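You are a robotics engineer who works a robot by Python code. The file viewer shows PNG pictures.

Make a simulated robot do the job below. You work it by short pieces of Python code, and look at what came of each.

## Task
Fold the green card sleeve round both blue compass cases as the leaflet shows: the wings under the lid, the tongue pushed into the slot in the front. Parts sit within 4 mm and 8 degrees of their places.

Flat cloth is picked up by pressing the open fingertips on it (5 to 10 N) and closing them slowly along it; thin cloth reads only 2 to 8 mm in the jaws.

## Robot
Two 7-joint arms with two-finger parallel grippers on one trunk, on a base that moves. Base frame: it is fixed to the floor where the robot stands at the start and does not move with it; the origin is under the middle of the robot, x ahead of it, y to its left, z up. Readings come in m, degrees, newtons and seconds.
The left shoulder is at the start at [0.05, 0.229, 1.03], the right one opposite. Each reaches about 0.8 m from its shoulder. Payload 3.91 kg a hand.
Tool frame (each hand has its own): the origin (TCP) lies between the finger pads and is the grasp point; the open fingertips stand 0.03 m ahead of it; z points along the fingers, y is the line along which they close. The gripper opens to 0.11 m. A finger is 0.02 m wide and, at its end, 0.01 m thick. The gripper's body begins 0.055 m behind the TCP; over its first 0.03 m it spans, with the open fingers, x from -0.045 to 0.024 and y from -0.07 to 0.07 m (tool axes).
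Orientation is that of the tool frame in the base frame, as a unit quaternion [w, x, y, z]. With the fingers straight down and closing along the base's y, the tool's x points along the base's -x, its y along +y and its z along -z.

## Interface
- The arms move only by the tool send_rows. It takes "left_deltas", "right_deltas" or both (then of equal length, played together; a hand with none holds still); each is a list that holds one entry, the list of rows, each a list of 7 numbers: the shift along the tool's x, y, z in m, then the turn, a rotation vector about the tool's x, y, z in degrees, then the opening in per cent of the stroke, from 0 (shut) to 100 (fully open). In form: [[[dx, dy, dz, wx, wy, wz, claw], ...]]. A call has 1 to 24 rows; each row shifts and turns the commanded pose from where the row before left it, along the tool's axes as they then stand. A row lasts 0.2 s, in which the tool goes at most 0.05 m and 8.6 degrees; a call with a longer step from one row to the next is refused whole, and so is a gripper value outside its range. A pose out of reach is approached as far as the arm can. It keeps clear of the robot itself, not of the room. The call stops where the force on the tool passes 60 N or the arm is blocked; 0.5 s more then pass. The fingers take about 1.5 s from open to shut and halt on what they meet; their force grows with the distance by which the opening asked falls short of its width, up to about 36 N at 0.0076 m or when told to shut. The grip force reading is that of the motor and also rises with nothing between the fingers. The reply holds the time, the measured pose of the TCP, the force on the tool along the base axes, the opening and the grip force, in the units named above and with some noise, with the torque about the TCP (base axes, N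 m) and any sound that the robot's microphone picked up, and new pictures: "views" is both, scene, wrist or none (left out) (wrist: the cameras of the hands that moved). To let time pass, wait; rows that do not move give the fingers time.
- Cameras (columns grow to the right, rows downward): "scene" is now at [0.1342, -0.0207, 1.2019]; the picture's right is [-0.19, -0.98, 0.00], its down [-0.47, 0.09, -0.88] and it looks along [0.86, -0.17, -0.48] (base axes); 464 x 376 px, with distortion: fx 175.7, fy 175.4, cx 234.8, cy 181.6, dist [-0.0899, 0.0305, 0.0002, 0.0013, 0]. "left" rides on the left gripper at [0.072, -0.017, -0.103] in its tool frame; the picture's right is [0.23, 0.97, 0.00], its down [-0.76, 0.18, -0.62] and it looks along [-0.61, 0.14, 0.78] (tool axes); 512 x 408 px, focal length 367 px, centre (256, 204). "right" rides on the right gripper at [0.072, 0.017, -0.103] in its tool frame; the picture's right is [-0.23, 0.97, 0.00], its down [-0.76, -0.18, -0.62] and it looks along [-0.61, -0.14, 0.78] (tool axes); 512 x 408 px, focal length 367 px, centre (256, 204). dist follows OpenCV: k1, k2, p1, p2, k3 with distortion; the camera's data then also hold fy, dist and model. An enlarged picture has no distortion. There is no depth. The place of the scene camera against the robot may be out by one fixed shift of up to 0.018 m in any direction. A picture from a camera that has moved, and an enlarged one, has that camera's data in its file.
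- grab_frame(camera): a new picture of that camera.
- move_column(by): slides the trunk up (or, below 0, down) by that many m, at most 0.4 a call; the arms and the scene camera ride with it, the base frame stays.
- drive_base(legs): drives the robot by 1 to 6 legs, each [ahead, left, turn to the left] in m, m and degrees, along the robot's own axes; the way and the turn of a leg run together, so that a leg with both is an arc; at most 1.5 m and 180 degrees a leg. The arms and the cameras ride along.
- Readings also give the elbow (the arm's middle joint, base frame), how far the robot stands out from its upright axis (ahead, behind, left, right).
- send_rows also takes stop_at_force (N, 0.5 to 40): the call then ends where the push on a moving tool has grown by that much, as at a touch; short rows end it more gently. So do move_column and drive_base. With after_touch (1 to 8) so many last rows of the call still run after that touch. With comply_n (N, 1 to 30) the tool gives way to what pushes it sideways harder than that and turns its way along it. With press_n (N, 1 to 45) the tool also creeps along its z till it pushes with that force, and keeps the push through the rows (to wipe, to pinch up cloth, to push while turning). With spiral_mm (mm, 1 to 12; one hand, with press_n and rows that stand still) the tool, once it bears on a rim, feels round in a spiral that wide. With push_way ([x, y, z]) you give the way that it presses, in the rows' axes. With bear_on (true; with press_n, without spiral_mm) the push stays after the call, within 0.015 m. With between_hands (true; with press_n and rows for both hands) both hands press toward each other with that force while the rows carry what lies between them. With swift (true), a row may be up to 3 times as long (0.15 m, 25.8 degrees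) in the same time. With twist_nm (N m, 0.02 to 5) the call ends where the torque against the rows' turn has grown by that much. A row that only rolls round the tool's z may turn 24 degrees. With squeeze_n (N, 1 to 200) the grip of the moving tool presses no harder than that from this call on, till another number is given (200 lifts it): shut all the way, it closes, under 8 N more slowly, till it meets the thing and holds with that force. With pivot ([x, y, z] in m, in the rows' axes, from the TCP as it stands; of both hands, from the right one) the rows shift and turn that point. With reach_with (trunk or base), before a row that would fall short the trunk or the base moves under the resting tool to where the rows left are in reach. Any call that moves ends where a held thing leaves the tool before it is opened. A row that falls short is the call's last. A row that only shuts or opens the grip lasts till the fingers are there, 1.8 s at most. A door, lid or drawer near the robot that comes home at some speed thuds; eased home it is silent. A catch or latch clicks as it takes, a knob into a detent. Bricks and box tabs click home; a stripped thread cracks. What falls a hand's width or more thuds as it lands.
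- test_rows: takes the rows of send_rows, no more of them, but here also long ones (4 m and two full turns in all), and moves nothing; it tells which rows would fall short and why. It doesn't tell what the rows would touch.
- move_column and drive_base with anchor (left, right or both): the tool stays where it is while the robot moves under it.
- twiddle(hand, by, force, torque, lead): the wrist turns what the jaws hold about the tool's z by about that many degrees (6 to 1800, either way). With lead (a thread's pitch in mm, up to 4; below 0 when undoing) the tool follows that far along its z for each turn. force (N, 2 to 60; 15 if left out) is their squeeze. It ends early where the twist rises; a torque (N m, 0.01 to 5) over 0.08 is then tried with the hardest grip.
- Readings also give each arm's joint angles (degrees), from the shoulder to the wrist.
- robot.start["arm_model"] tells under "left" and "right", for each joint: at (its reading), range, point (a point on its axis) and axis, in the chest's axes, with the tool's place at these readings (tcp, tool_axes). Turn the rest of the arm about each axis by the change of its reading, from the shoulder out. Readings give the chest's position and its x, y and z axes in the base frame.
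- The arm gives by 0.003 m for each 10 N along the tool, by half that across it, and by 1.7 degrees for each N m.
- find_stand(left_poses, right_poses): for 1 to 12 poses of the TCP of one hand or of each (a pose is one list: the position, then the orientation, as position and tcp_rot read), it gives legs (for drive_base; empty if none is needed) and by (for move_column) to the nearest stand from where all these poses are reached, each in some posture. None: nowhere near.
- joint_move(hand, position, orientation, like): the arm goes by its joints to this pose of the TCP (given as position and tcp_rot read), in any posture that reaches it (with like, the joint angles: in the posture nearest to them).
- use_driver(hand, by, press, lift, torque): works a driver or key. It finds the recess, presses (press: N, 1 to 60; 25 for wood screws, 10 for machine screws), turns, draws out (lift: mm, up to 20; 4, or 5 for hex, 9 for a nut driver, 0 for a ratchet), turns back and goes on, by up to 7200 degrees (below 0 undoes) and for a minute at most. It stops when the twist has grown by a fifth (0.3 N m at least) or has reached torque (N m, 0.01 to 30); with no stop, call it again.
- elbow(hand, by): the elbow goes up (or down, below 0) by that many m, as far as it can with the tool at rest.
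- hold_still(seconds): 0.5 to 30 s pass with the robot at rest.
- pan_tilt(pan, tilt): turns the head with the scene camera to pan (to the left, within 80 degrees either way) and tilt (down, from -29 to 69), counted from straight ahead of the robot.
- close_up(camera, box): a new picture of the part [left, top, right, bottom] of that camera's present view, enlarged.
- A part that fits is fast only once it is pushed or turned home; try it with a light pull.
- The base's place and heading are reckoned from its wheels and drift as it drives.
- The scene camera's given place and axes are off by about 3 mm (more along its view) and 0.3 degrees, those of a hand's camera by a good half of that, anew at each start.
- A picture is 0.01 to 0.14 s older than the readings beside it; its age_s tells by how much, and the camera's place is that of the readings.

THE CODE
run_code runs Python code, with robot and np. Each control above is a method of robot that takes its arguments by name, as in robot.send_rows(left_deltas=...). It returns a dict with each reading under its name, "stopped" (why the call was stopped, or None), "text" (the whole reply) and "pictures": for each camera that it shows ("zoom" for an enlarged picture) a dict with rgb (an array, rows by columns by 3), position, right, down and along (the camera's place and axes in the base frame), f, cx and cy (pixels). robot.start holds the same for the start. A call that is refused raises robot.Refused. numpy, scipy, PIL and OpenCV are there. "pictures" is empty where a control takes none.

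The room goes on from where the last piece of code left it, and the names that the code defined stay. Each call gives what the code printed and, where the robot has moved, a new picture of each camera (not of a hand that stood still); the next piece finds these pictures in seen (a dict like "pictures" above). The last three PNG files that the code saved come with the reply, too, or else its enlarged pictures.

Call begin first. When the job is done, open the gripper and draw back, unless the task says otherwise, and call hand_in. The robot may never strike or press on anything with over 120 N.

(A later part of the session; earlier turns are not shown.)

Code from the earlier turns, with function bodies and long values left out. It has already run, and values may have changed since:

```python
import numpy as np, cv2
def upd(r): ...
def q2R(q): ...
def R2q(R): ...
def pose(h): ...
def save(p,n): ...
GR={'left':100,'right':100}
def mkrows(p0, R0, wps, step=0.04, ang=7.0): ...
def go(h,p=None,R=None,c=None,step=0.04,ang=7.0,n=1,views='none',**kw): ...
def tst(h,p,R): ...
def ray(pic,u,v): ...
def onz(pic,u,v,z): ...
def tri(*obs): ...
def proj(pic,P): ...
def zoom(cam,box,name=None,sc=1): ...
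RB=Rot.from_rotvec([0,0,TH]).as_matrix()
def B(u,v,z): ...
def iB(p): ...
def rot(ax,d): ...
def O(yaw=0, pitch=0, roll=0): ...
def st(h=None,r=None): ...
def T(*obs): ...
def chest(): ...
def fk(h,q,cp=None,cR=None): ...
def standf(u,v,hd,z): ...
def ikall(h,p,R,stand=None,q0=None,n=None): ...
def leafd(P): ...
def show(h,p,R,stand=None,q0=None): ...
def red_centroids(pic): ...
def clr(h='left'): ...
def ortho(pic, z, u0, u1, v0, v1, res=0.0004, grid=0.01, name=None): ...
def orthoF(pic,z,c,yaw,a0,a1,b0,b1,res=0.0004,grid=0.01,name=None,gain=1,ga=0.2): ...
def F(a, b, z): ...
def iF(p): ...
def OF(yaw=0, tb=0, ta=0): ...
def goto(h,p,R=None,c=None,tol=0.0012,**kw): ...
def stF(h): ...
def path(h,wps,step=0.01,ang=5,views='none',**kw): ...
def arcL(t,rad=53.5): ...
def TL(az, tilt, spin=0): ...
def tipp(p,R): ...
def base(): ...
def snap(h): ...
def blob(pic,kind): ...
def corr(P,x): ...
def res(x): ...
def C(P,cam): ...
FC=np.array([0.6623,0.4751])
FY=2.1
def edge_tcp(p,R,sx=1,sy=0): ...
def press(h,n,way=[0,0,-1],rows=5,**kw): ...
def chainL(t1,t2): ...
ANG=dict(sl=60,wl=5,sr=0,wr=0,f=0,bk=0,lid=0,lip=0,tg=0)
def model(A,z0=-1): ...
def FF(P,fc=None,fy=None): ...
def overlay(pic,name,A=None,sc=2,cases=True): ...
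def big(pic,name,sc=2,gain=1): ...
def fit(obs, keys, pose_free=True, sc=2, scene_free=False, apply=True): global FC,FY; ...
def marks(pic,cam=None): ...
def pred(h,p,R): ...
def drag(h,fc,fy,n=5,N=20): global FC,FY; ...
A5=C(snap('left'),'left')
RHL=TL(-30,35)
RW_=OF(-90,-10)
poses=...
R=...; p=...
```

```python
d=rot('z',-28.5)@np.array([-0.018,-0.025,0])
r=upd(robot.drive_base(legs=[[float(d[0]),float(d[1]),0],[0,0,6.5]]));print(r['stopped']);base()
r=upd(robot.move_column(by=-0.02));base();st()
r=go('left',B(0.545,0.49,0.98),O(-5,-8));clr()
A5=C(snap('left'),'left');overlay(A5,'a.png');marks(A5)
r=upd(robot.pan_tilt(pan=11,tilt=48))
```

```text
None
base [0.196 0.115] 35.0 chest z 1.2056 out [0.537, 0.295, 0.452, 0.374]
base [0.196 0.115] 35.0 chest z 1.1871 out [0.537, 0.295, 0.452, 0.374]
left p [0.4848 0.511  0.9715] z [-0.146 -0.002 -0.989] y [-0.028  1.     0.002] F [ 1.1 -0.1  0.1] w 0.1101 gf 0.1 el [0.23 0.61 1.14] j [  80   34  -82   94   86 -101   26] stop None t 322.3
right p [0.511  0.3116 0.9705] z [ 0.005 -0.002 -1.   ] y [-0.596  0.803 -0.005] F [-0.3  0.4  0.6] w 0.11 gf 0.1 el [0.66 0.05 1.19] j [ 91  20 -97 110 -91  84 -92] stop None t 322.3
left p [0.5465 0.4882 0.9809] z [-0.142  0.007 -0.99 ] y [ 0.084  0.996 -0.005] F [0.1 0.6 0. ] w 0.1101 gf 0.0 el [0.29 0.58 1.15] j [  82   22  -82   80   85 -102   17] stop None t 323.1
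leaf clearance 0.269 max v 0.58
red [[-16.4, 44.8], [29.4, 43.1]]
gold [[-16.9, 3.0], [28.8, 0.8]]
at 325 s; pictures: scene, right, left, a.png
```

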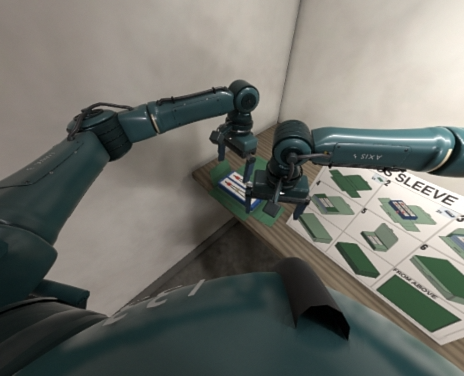

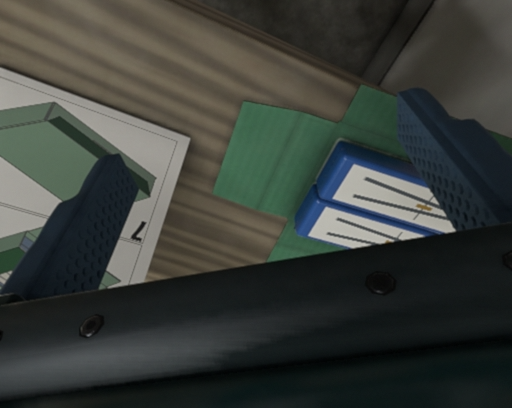

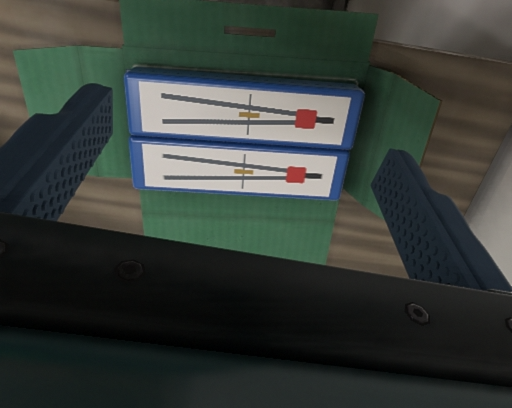

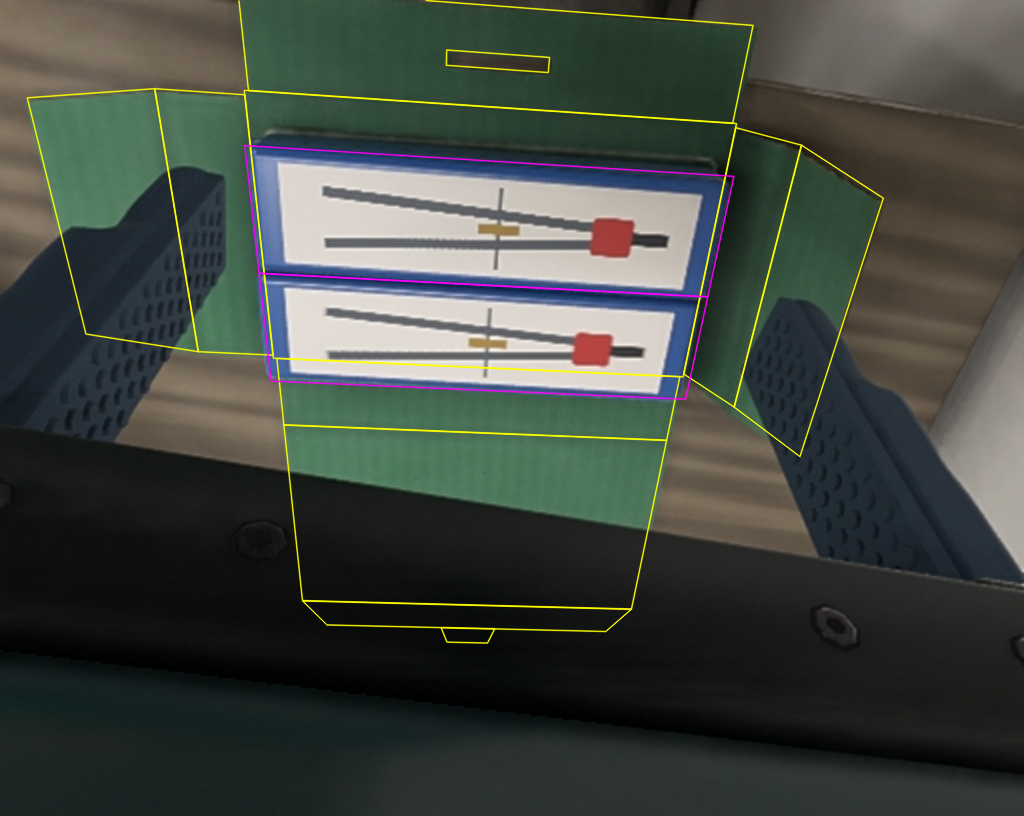

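```python
FC=FC+np.array([0.0004,0.0003])
def hold(h,a,b,R,n=14,z=27.5,c=0,sx=1):
    go(h,edge_tcp(F(a,b,z+30),R,sx),R,c=c);clr(h)
    go(h,edge_tcp(F(a,b,z+6),R,sx),R,step=0.006,stop_at_force=3)
    go(h,edge_tcp(F(a,b,z-4),R,sx),R,step=0.001,stop_at_force=3)
    return press(h,n)
r=go('left',c=0,squeeze_n=200)
RHL=TL(-30,35)
r=hold('left',-19,0,RHL)
r=go('right',B(0.56,0.325,0.98),O(-30));clr('right')
RW_=OF(-90,-10)
r=go('right',edge_tcp(F(0,-147,90),RW_),RW_);clr('right')
r=go('right',edge_tcp(F(0,-147,30),RW_),RW_,step=0.01,stop_at_force=4,views='wrist');clr('right')
A6=C(r['pictures']['right'],'right');overlay(A6,'a.png')
```

```text
left p [0.5464 0.488  0.9808] z [-0.138  0.011 -0.99 ] y [ 0.086  0.996 -0.001] F [0.7 0.2 0.1] w 0.0 gf 26.1 el [0.29 0.58 1.15] j [  82   22  -82   80   84 -102   18] stop None t 326.1
left p [0.556  0.4951 0.8875] z [ 0.514 -0.249 -0.821] y [ 0.431  0.902 -0.004] F [-0.4 -0.1 -0.1] w 0.0 gf 25.9 el [0.17 0.61 1.07] j [ 60  42 -75  96  74 -52 -11] stop None t 328.0
leaf clearance 0.311 max v 0.612
left p [0.5598 0.4939 0.8643] z [ 0.521 -0.244 -0.818] y [0.431 0.902 0.005] F [ 0.2 -0.3 -0.7] w 0.0 gf 26.7 el [0.17 0.61 1.06] j [ 59  41 -77  94  73 -49 -11] stop None t 329.4
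left p [0.5598 0.4929 0.8592] z [ 0.519 -0.243 -0.819] y [0.429 0.903 0.004] F [-0.5 -0.2  0.4] w 0.0 gf 26.1 el [0.17 0.61 1.05] j [ 58  41 -78  94  72 -48 -11] stop stopped in row 9 (left hand): the force on the tool changed by as much as was asked; the commanded pose now lies on the row's line, as far along as the tool got t 331.8
left F-frame [-24.9   3.6  58.5] z [ 0.503 -0.289 -0.814] y [ 0.498  0.867 -0.   ] force [-5.3  0.5 14.8] w 0.0 gf 25.9 None []
right p [0.5612 0.3252 0.9803] z [ 0.002 -0.    -1.   ] y [0.499 0.867 0.001] F [-0.9  0.8 -0.2] w 0.11 gf 0.1 el [0.67 0.05 1.19] j [ 92  22 -95 102 -89  86 -36] stop None t 336.0
leaf clearance 0.153 max v 0.325
right p [0.5979 0.3392 0.9217] z [ 0.011 -0.169 -0.986] y [ 0.997  0.079 -0.003] F [-0.   0.4  0.2] w 0.11 gf 0.1 el [0.65 0.08 1.17] j [  86   15 -100   84  -90   88   10] stop None t 338.2
leaf clearance 0.133 max v 0.371
right p [0.5975 0.3391 0.8625] z [ 0.018 -0.176 -0.984] y [0.997 0.081 0.004] F [-0.2 -0.5 -1.1] w 0.11 gf 0.1 el [0.64 0.09 1.14] j [  81   13 -103   80  -95   84    9] stop None t 340.9
leaf clearance 0.116 max v 0.373
at 341 s; pictures: scene, right, left, a.png
```

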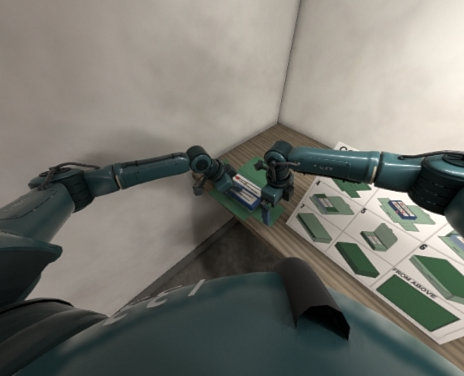

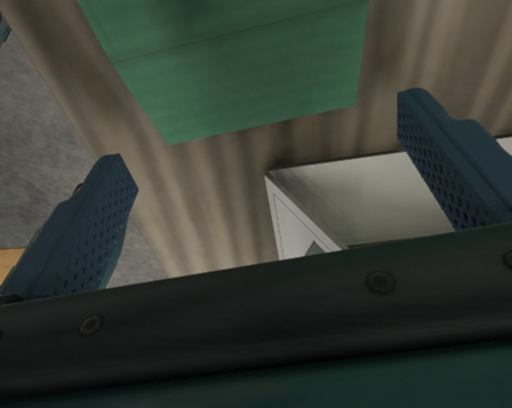

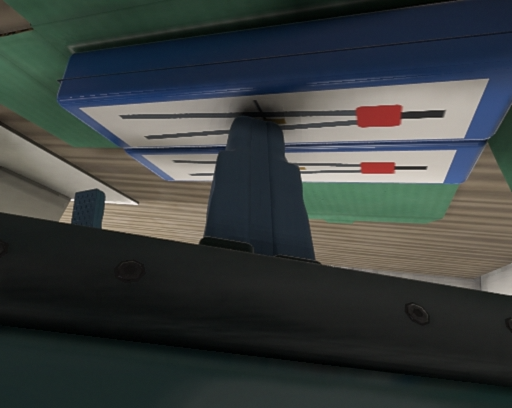

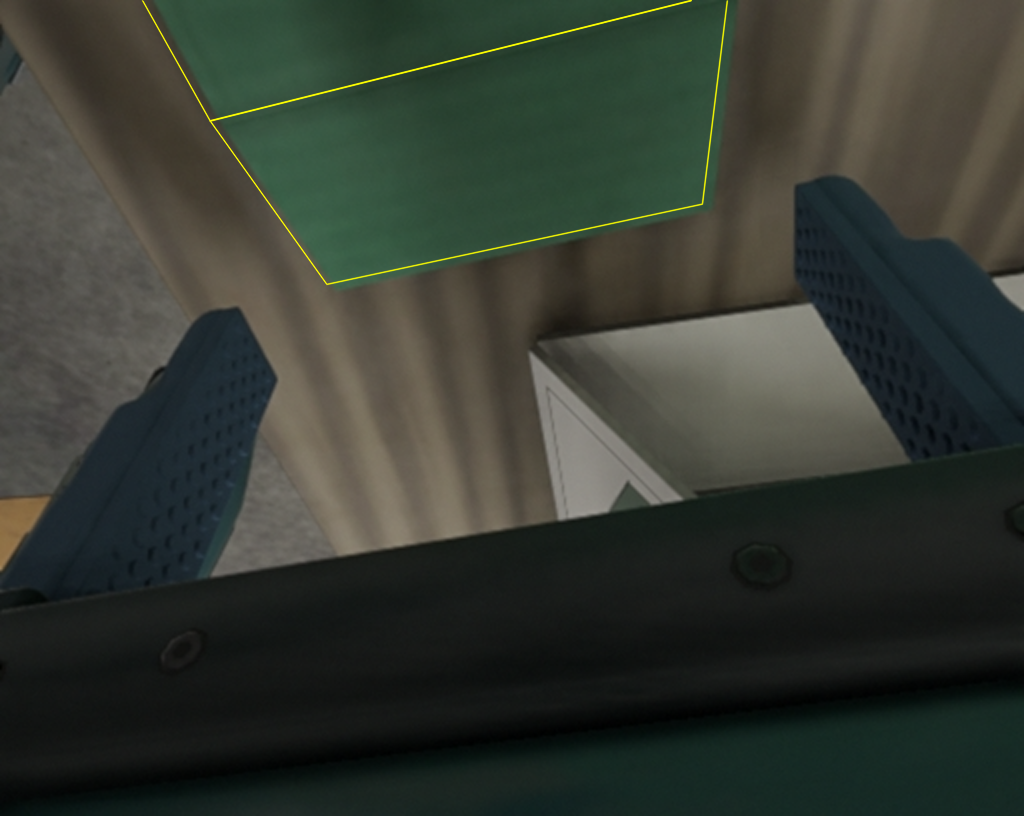

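```python
def relieve(h,n=14,k=0.3):
    r=upd(robot.hold_still(seconds=0.6));f=np.array(r[h+'_mean force']);print('f',(f@RB@rot('z',FY)).round(1))
    p,R=pose(h);d=np.r_[f[:2]*k/1000,0]
    rows=[[*map(float,R.T@d/2),0,0,0,GR[h]]]*2+[[0,0,0,0,0,0,GR[h]]]*3
    r=upd(robot.send_rows(**{h+'_deltas':[rows]},press_n=n,push_way=[float(x) for x in R.T@np.array([0,0,-1.])],bear_on=True));stF(h)
relieve('left')
r=go('right',edge_tcp(F(2,-147,6),RW_),RW_,step=0.006,stop_at_force=3);stF('right')
r=go('right',edge_tcp(F(2,-147,-5),RW_),RW_,step=0.0008,stop_at_force=3);stF('right')
R=pose('right')[1]
r=upd(robot.send_rows(right_deltas=[[[0,0,0,0,0,0,100]]*3+[[0,0,0,0,0,0,80]]*8],press_n=3,push_way=[float(x) for x in R.T@np.array([0,0,-1.])],squeeze_n=10,views='wrist'));GR['right']=80;stF('right');stF('left')
```

```text
f [-5.   0.6 14.3]
left F-frame [-24.8   3.5  58.5] z [ 0.506 -0.29  -0.812] y [0.499 0.866 0.002] force [-2.5  1.5 14.1] w 0.0 gf 26.2 None []
right p [0.5984 0.3401 0.8368] z [ 0.01  -0.181 -0.983] y [ 0.997  0.072 -0.003] F [0.3 0.2 0.5] w 0.11 gf 0.2 el [0.64 0.09 1.12] j [  78   12 -104   76  -96   82    8] stop None t 344.2
right F-frame [   1.1 -151.7   35.6] z [-0.005 -0.181 -0.983] y [ 1.    -0.007 -0.003] force [0.3 0.2 0.5] w 0.11 gf 0.2 None []
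right p [0.5997 0.3425 0.8319] z [ 0.013 -0.173 -0.985] y [ 0.997  0.077 -0.001] F [-0.8 -0.8  1. ] w 0.11 gf 0.1 el [0.64 0.09 1.12] j [  78   12 -105   76  -96   81    7] stop stopped in row 12 (right hand): the force on the tool changed by as much as was asked; the commanded pose now lies on the row's line, as far along as the tool got t 347.2
right F-frame [   2.6 -149.5   30.7] z [-0.001 -0.173 -0.985] y [ 1.    -0.002 -0.001] force [-0.8 -0.7  1. ] w 0.11 gf 0.1 stopped in row 12 (right hand): the force on the tool changed by as much as was asked; the commanded pose now lies on the row's line, as far along as the tool got []
right F-frame [   2.1 -150.6   29.7] z [-0.001 -0.168 -0.986] y [ 1.    -0.001 -0.001] force [-2.   0.3  3.1] w 0.0992 gf 8.5 None []
left F-frame [-25.2   3.6  57.6] z [ 0.511 -0.291 -0.809] y [0.499 0.866 0.004] force [ 1.3  0.3 14.7] w 0.0 gf 26.4 None []
at 350 s; pictures: scene, right
```

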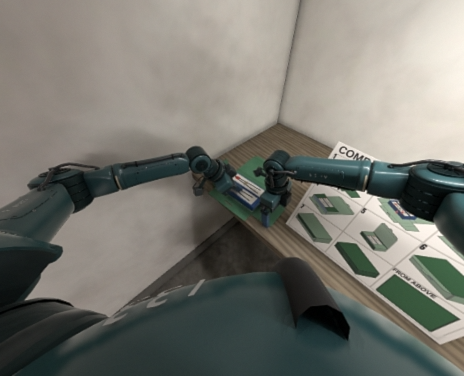

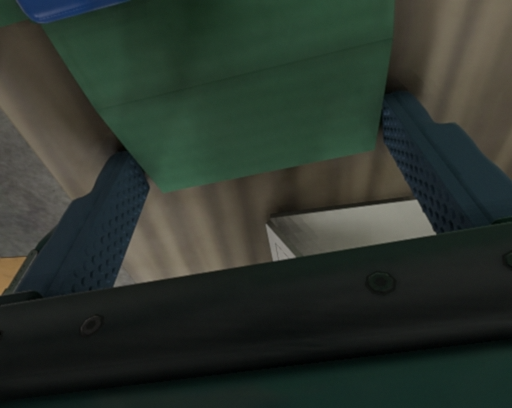

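```python
pr=iF(pose('right')[0]);Rr0=pose('right')[1]
PIV=Rr0.T@(F(pr[0],-146.5,-1)-pose('right')[0]);print(PIV)
def chainR(t1,t2,R,a=1.5,rw=23):
    t1,t2=np.radians([t1,t2])
    return F(a,-(92+32*np.cos(t1)+rw*np.cos(t1+t2)),-1+32*np.sin(t1)+rw*np.sin(t1+t2))-R@PIV
r=path('right',[(chainR(t,t*0.12,RW_),RW_) for t in np.arange(3,58,3)]+[(chainR(57,7,RW_),RW_)]*4,views='both')
print(r.get('left_mean force'),r.get('right_mean force'));stF('left')
zoom('scene',[195,150,295,230],'b.png',2);
```

```text
[9.15936925e-03 3.82284947e-05 2.95825257e-02]
right F-frame [   1.8 -124.1   76.9] z [ 0.003 -0.179 -0.984] y [1.    0.001 0.003] force [-0.1 -1.4  1.1] w 0.099 gf 6.7 None []
[1.58, -0.02, 14.97] [-0.06, -1.51, 1.29]
left F-frame [-25.2   3.5  57.6] z [ 0.511 -0.291 -0.809] y [0.501 0.866 0.005] force [ 1.5  1.  15. ] w 0.0 gf 25.6 None []
at 355 s; pictures: scene, right, b.png
```

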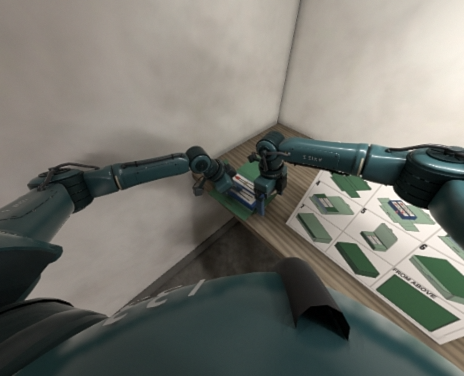

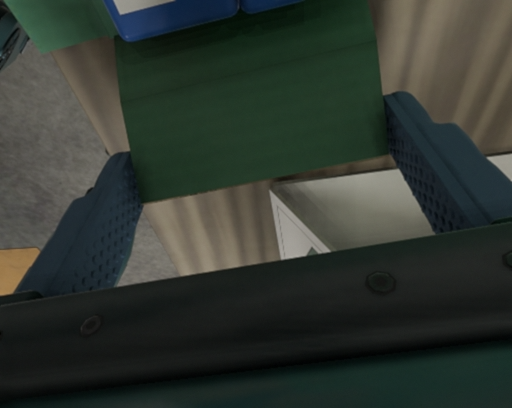

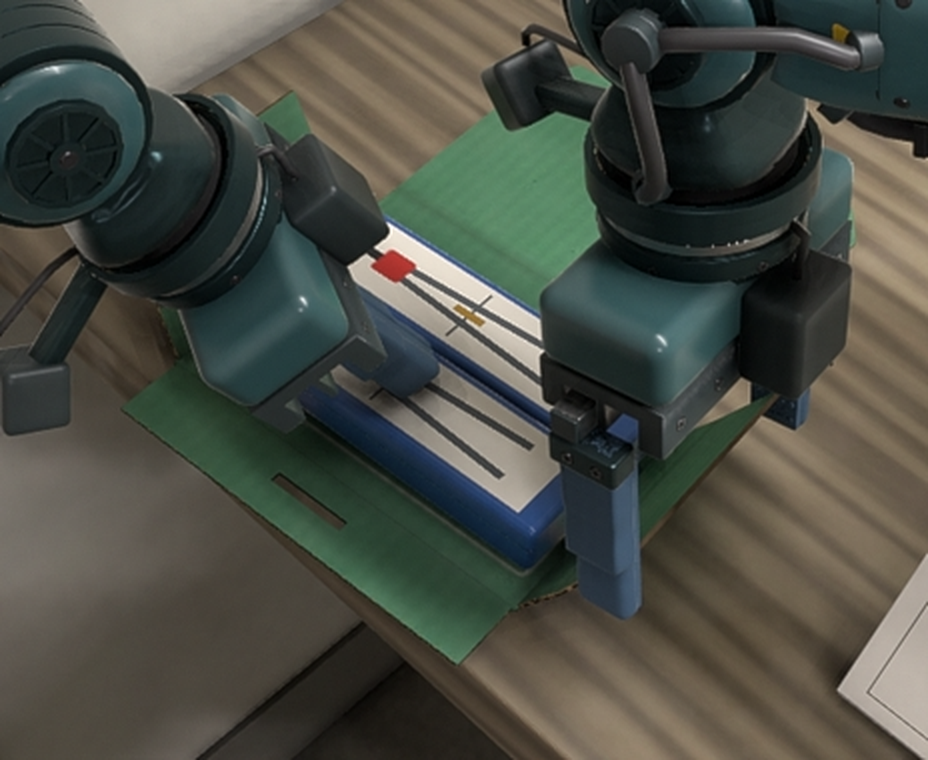

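```python
r=path('right',[(chainR(t,8,RW_),RW_) for t in np.arange(60,88,3)]+[(chainR(87,8,RW_),RW_)]*3,views='both')
print(r.get('right_mean force'))
r=go('right',c=100)
r=go('right',F(1.5,-150,68),OF(-90,0),step=0.008,views='wrist');clr('right')
A6=C(r['pictures']['right'],'right');ANG['sr']=60;ANG['wr']=8;overlay(A6,'a.png')
zoom('scene',[195,150,295,230],'b.png',2);
```

```text
right F-frame [ -0.1 -95.8  83.3] z [-0.002 -0.169 -0.986] y [ 1.     0.005 -0.003] force [-0.9 -0.5  1.2] w 0.0893 gf 0.2 stopped in row 12 (right hand): the held thing left the tool; the commanded pose is now the measured one []
[1.01, -0.89, -0.5]
right p [0.5934 0.3962 0.8839] z [ 0.014 -0.168 -0.986] y [ 0.996  0.084 -0.   ] F [ 0.7  0.  -0.2] w 0.1099 gf 0.0 el [0.62 0.14 1.14] j [  82    3 -101   65  -92   86    4] stop None t 358.5
right p [0.5972 0.342  0.8717] z [-0.004 -0.002 -1.   ] y [ 0.997  0.078 -0.004] F [ 0.2  0.6 -0.9] w 0.1099 gf 0.0 el [0.66 0.06 1.14] j [  81   19 -101   88  -98   76   11] stop None t 360.4
leaf clearance 0.108 max v 0.342
at 360 s; pictures: scene, right, a.png, b.png
```

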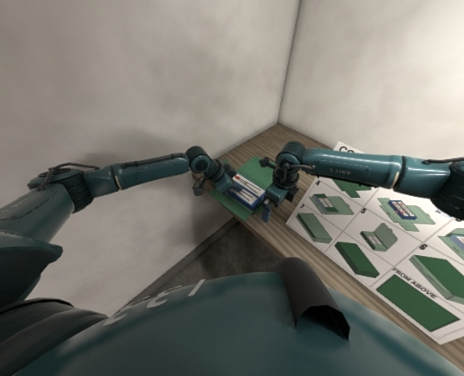

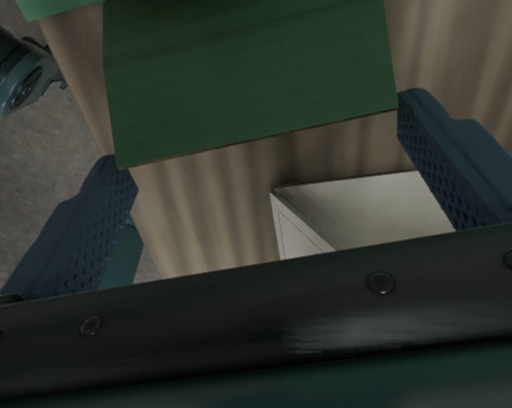

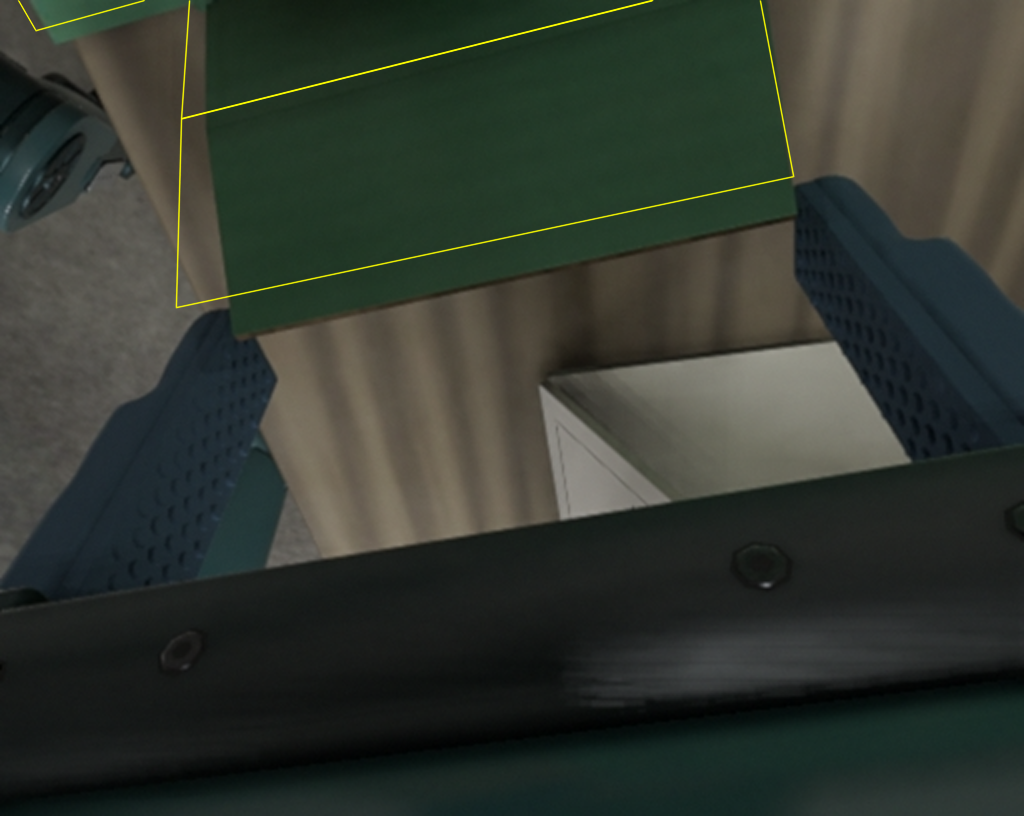

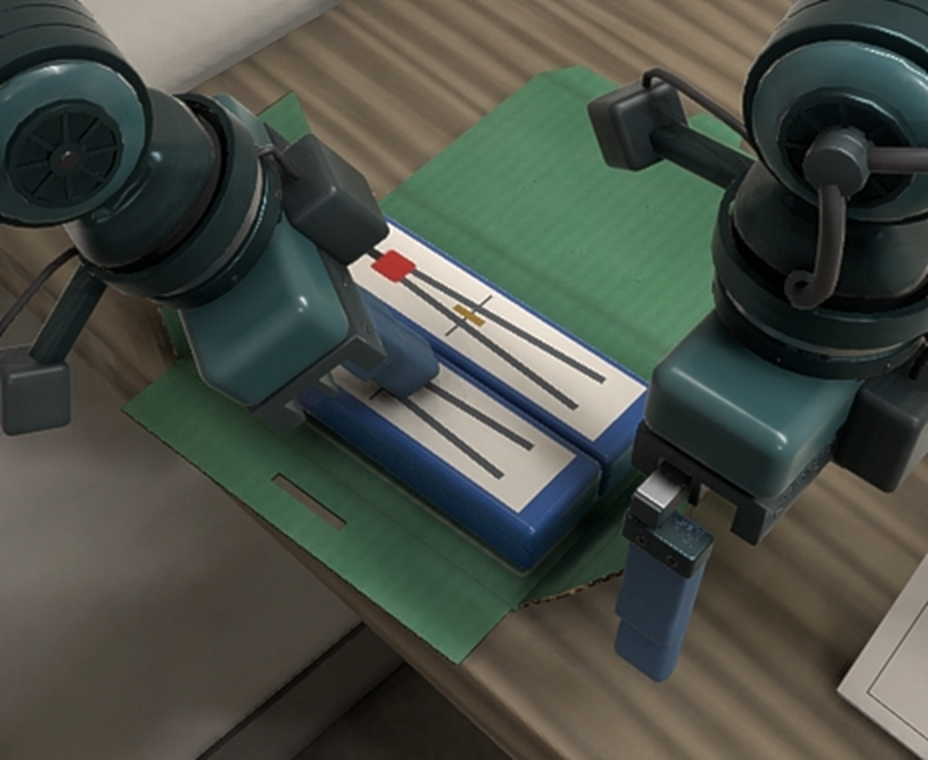

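```python
Zs=zoom('scene',[195,150,295,230])
fit([(A6,None,'wingR',1,235,337),(A6,None,'wingR',2,797,215),(A6,None,'wingR',0,206,121),(A6,None,'front',1,56,43),(Zs,'scene','front',2,120,409),(Zs,'scene','front',1,458,663),(Zs,'scene','wingL',2,293,90),(Zs,'scene','lip',2,578,65)],['sr','wr'])
print(model(ANG)['wingR'].round(1));stF('right')
```

```text
FC [586.  491.4] FY 5.66 {'sr': 57.9, 'wr': -2.2} res mm [ 0.3  0.5  1.3 -0.3 -0.8  0.7 -1.  -1.4  1.3  0.8  0.5 -0.2 -1.4  0.1
  0.8  0.9]
[[ -53.  -108.5   26.1]
 [ -47.  -134.5   64.1]
 [  47.  -134.5   64.1]
 [  53.  -108.5   26.1]]
right F-frame [  -3.6 -149.8   70.5] z [-0.004 -0.002 -1.   ] y [ 1.    -0.021 -0.004] force [ 0.3  0.6 -0.9] w 0.1099 gf 0.0 None []
at 360 s; pictures: 318_zoom.png
```

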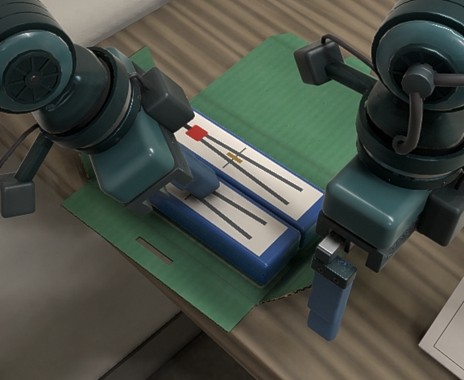

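```python
RP_=OF(-90)
r=go('right',F(-12,-153,60),RP_,step=0.005)
r=go('right',c=35,squeeze_n=200)
r=go('right',F(-15,-152,42),RP_,step=0.006,stop_at_force=4);stF('right')
r=go('right',F(-15,-108,54),RP_,step=0.003,stop_at_force=6);stF('right')
r=go('right',F(-15,-95,54),RP_,step=0.001,stop_at_force=4);stF('right')
r=upd(robot.hold_still(seconds=3));print(r['right_mean force']);stF('right');stF('left')
zoom('scene',[195,150,295,230],'a.png',2);
save(robot.grab_frame(camera='left')['pictures']['left'],'c.png')
```

```text
right p [0.5917 0.3372 0.8593] z [ 0.002  0.003 -1.   ] y [0.995 0.098 0.002] F [-0.9 -0.  -1.2] w 0.1099 gf 0.1 el [0.66 0.06 1.13] j [  80   20 -102   89 -100   75   12] stop None t 361.5
right p [0.5915 0.3374 0.8598] z [ 0.005  0.004 -1.   ] y [0.995 0.098 0.005] F [ 0.2 -0.5 -0.4] w 0.0384 gf 0.0 el [0.66 0.06 1.13] j [  80   20 -102   90 -100   75   12] stop None t 362.6
right p [0.5865 0.3388 0.8436] z [ 0.  0. -1.] y [0.995 0.098 0.   ] F [-0.4  0.1  0.2] w 0.0384 gf 0.1 el [0.66 0.06 1.12] j [  78   18 -102   88 -101   74   12] stop None t 363.7
right F-frame [ -14.6 -151.9   42.4] z [ 0.  0. -1.] y [ 1.    -0.001  0.   ] force [-0.4  0.1  0.2] w 0.0384 gf 0.1 None []
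right p [0.5806 0.3821 0.8544] z [-0.002  0.001 -1.   ] y [ 0.995  0.098 -0.002] F [ 0.2  0.4 -0.1] w 0.0384 gf 0.0 el [0.64 0.1  1.12] j [  78   11 -101   79  -99   75   10] stop None t 367.4
right F-frame [ -16.1 -108.3   53.2] z [-0.002  0.001 -1.   ] y [ 1.    -0.001 -0.002] force [ 0.2  0.4 -0.1] w 0.0384 gf 0.0 None []
right p [0.5811 0.3915 0.8561] z [ 0.006 -0.006 -1.   ] y [0.996 0.093 0.005] F [-0.  -2.1  0.2] w 0.0384 gf 0.0 el [0.63 0.11 1.12] j [  78    9 -100   76  -98   76    9] stop stopped in row 11 (right hand): the force on the tool changed by as much as was asked; the commanded pose now lies on the row's line, as far along as the tool got t 370.3
right F-frame [-14.7 -98.9  54.9] z [ 0.005 -0.007 -1.   ] y [ 1.    -0.005  0.005] force [-0.2 -2.1  0.2] w 0.0384 gf 0.0 stopped in row 11 (right hand): the force on the tool changed by as much as was asked; the commanded pose now lies on the row's line, as far along as the tool got []
[-0.38, -1.22, 0.13]
right F-frame [ -15.6 -100.    53.3] z [ 0.001 -0.006 -1.   ] y [ 1.    -0.005  0.001] force [ 0.2 -0.8  0.6] w 0.0384 gf 0.0 None []
left F-frame [-25.8   4.   57.6] z [ 0.505 -0.301 -0.809] y [0.518 0.856 0.005] force [ 1.2  0.2 13.6] w 0.0 gf 26.4 None []
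at 373 s; pictures: scene, right, a.png, c.png
```

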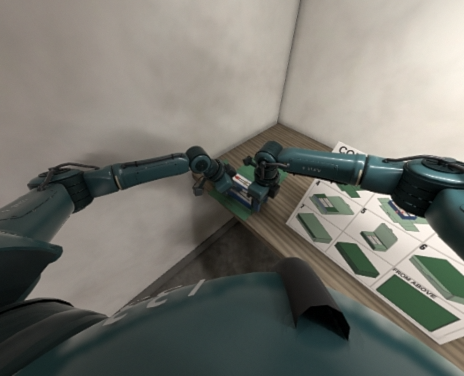

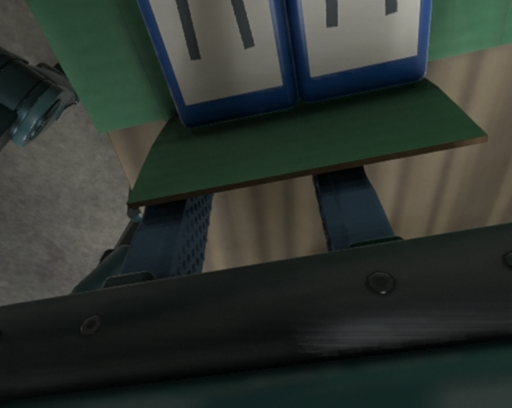

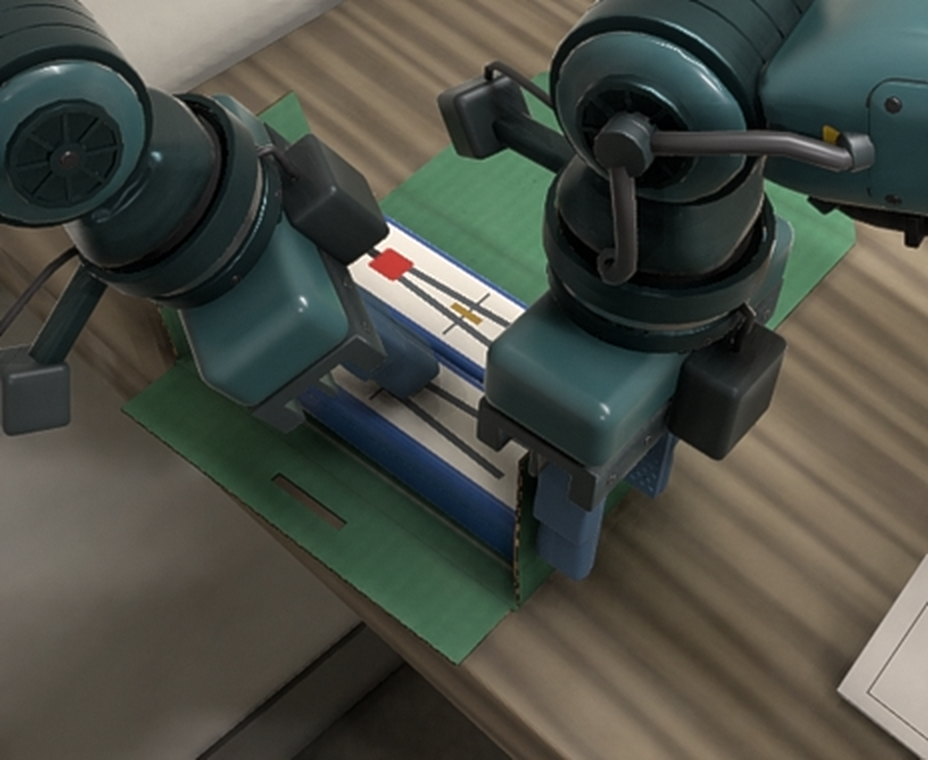

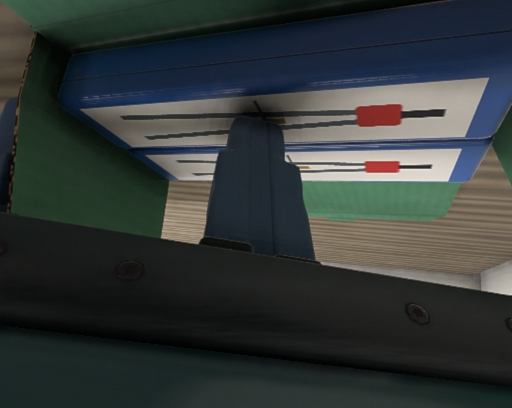

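```python
r=go('right',F(-15,-97,54),RP_,step=0.0005,stop_at_force=3);stF('right')
r=upd(robot.hold_still(seconds=1));print(r['right_mean force'])
r=upd(robot.hold_still(seconds=20));print(r['right_mean force'])
r=upd(robot.hold_still(seconds=2));print(r['right_mean force']);stF('right')
A6=C(snap('right'),'right');ANG['sr']=100;ANG['wr']=0;overlay(A6,'a.png')
r=go('right',F(-15,-140,60),RP_,step=0.005)
A7=C(snap('right'),'right');ANG['sr']=72;overlay(A7,'b.png')
Zs=zoom('scene',[195,150,295,230],'c.png',2);
```

```text
right p [0.5812 0.391  0.8553] z [ 0.002 -0.011 -1.   ] y [0.995 0.096 0.001] F [ 0.5 -2.1  0.5] w 0.0384 gf 0.2 el [0.63 0.11 1.12] j [  78    9 -100   76  -98   76    8] stop stopped in row 6 (right hand): the force on the tool changed by as much as was asked; the commanded pose now lies on the row's line, as far along as the tool got t 374.9
right F-frame [-14.7 -99.5  54.1] z [ 0.001 -0.011 -1.   ] y [ 1.    -0.003  0.001] force [ 0.3 -2.1  0.5] w 0.0384 gf 0.2 stopped in row 6 (right hand): the force on the tool changed by as much as was asked; the commanded pose now lies on the row's line, as far along as the tool got []
[-0.64, -2.92, 0.39]
[-0.74, -3.1, 0.45]
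[-0.74, -2.95, 0.23]
right F-frame [-14.8 -99.6  53.7] z [-0.002 -0.006 -1.   ] y [ 1.     0.005 -0.002] force [-0.6 -3.5  0.5] w 0.0384 gf 0.1 None []
right p [0.5846 0.3513 0.8615] z [-0.003  0.002 -1.   ] y [ 0.995  0.1   -0.003] F [-0.1  0.2  0.6] w 0.0384 gf 0.0 el [0.65 0.07 1.13] j [  79   17 -101   87 -100   76   11] stop None t 400.7
at 401 s; pictures: scene, right, a.png, b.png, c.png
```

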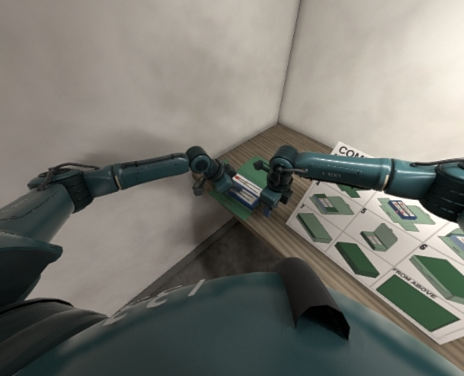

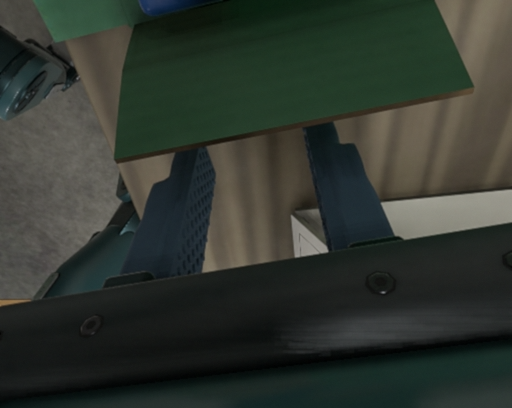

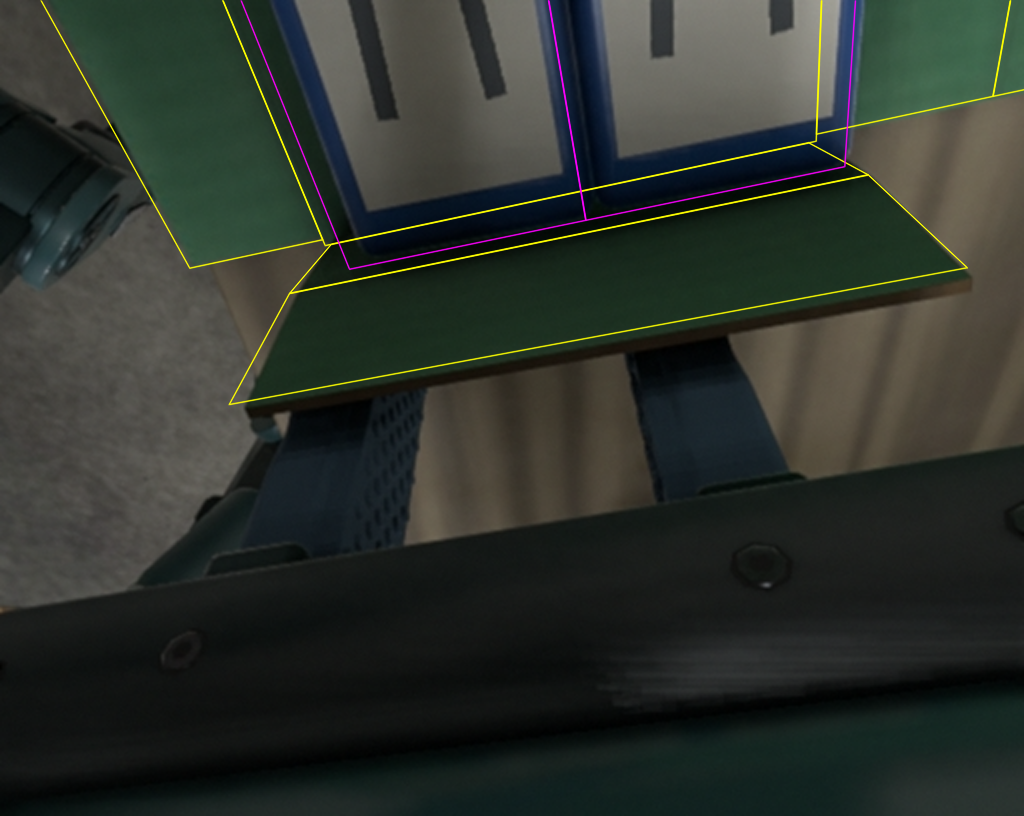

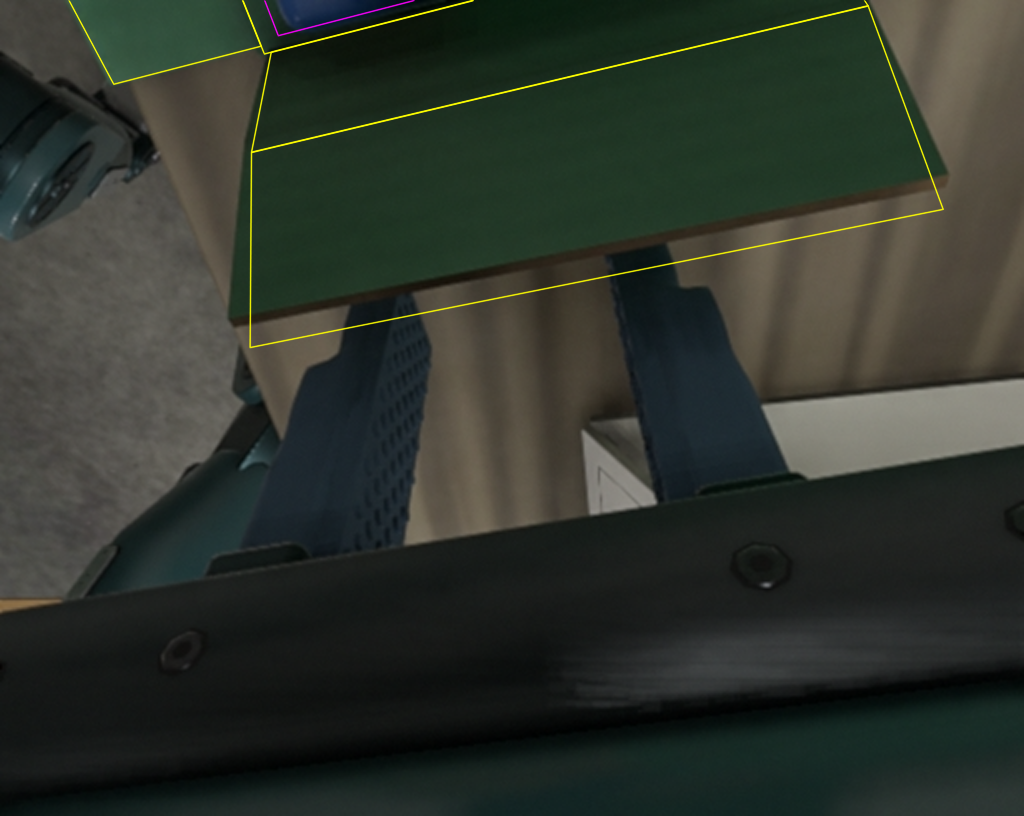

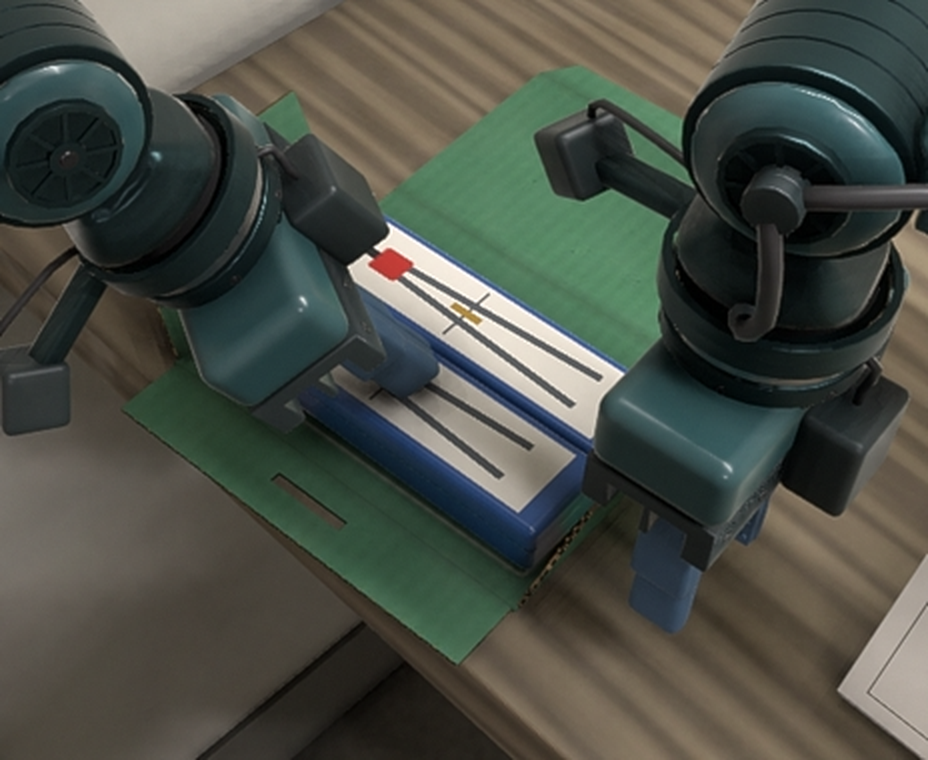

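```python
ANG['sr']=75
def wingpush(sg,t1,A,tilt,a,rin=36):
    # sg=-1 right, +1 left ; 2D coords (s outward, z)
    t1,Ar,tl=np.radians([t1,A,tilt])
    cr=np.array([91.5+32*np.cos(t1),-1+32*np.sin(t1)]);d=np.array([np.cos(Ar),np.sin(Ar)]);n=np.array([np.sin(Ar),-np.cos(Ar)])
    x=np.array([-np.cos(tl),np.sin(tl)]);zz=np.array([-np.sin(tl),-np.cos(tl)])
    inner=cr+rin*d+n*1.0
    over=min(0,(-20*x)@n)
    inner=inner-n*over
    tcp=inner-10*x-30*zz
    return F(a,sg*tcp[0],tcp[1]),OF(90*sg,-sg*tilt)
r=go('right',F(-12,-135,93),OF(-90,15),step=0.008)
seq=[(75,76),(85,90),(94,105),(96,120),(95,135),(92,150),(88,160),(84,168),(80,174)]
W=[wingpush(-1,t,A,20,-12) for t,A in seq]
print([iF(w[0]).round(0).tolist() for w in W])
r=path('right',W,step=0.004,stop_at_force=7,views='wrist')
r=upd(robot.hold_still(seconds=0.6));stF('right')
Zs=zoom('scene',[195,150,295,230],'c.png',2);
save(robot.grab_frame(camera='left')['pictures']['left'],'a.png')
```

```text
right p [0.5861 0.3541 0.8959] z [-0.024  0.263 -0.965] y [0.995 0.097 0.001] F [-0.3  0.8 -0.8] w 0.0384 gf 0.2 el [0.67 0.02 1.13] j [  79   27  -97   99 -105   65   15] stop None t 402.7
[[-12.0, -129.0, 89.0], [-12.0, -115.0, 92.0], [-12.0, -101.0, 91.0], [-12.0, -91.0, 87.0], [-12.0, -84.0, 82.0], [-12.0, -79.0, 75.0], [-12.0, -79.0, 69.0], [-12.0, -80.0, 67.0], [-12.0, -82.0, 65.0]]
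right F-frame [-11.5 -80.5  64.8] z [ 0.003  0.34  -0.94 ] y [ 1.    -0.002  0.002] force [-0.5  1.7  4.1] w 0.0384 gf 0.1 None []
right F-frame [-11.5 -80.6  64.4] z [ 0.003  0.34  -0.94 ] y [ 1.    -0.002  0.002] force [0.5 1.1 3.3] w 0.0384 gf 0.0 None []
at 409 s; pictures: scene, right, c.png, a.png
```

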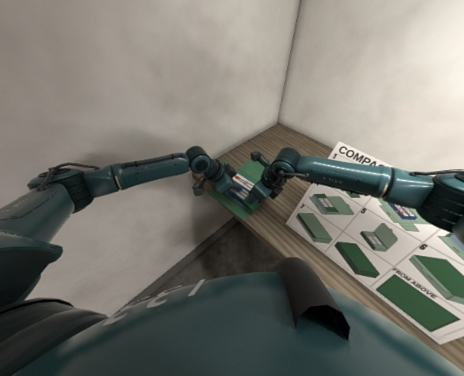

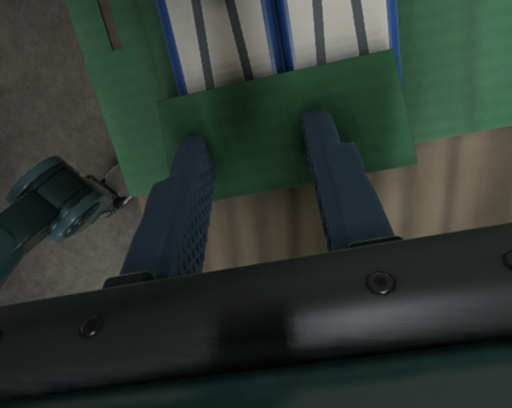

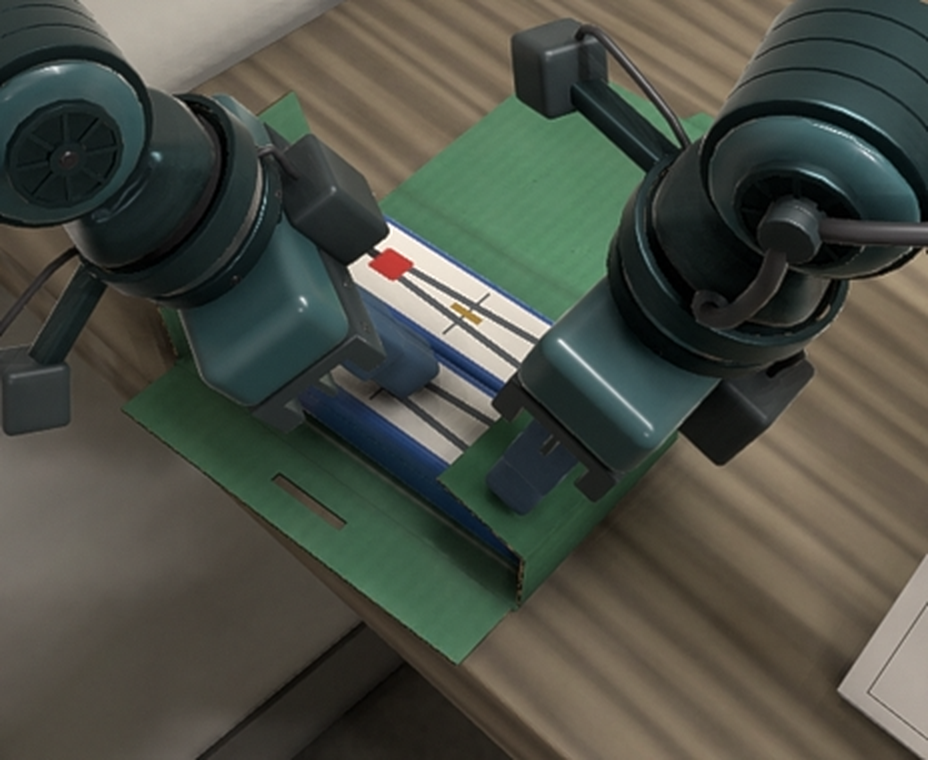

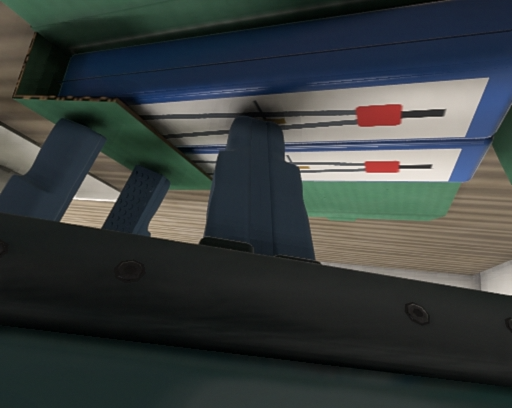

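```python
Lp=robot.grab_frame(camera='left')['pictures']['left'];Rp=seen['right']
ANG['sr']=85;ANG['wr']=90
fit([(Zs,'scene','wingR',1,439,478),(Zs,'scene','wingR',0,523,557),(Lp,'left','wingR',0,28,196),(Lp,'left','wingR',1,236,196),(Rp,'right','wingR',1,316,202),(Rp,'right','wingR',2,786,100),(Rp,'right','wingR',3,832,326)],['sr','wr'],pose_free=False)
p,R=pose('right');q=iF(p)
r=path('right',[(F(q[0],q[1]-1.5,q[2]-2),R),(F(q[0],q[1]-5,q[2]-3.5),R)],step=0.0007,stop_at_force=5)
r=upd(robot.hold_still(seconds=2));stF('right')
Rp=snap('right');Lp=robot.grab_frame(camera='left')['pictures']['left'];Zs=zoom('scene',[195,150,295,230])
overlay(C(Rp,'right'),'a.png');overlay(C(Lp,'left'),'b.png');overlay(C(Zs,'scene'),'c.png');
```

```text
FC [586.  491.4] FY 5.66 {'sr': 90.2, 'wr': 88.8} res mm [-0.3 -0.2  0.9 -0.3 -0.2 -0.9 -0.6 -0.6 -1.4  0.6 -0.9 -0.7  0.  -0.1]
right F-frame [-10.2 -86.   62.9] z [ 0.002  0.345 -0.939] y [ 1.    -0.002  0.001] force [-0.1  1.5  5. ] w 0.0384 gf 0.0 None []
right F-frame [-10.3 -86.1  62.8] z [ 0.002  0.345 -0.939] y [ 1.    -0.002  0.001] force [ 0.9 -0.1  5.6] w 0.0384 gf 0.1 None []
at 413 s; pictures: scene, right, a.png, b.png, c.png
```

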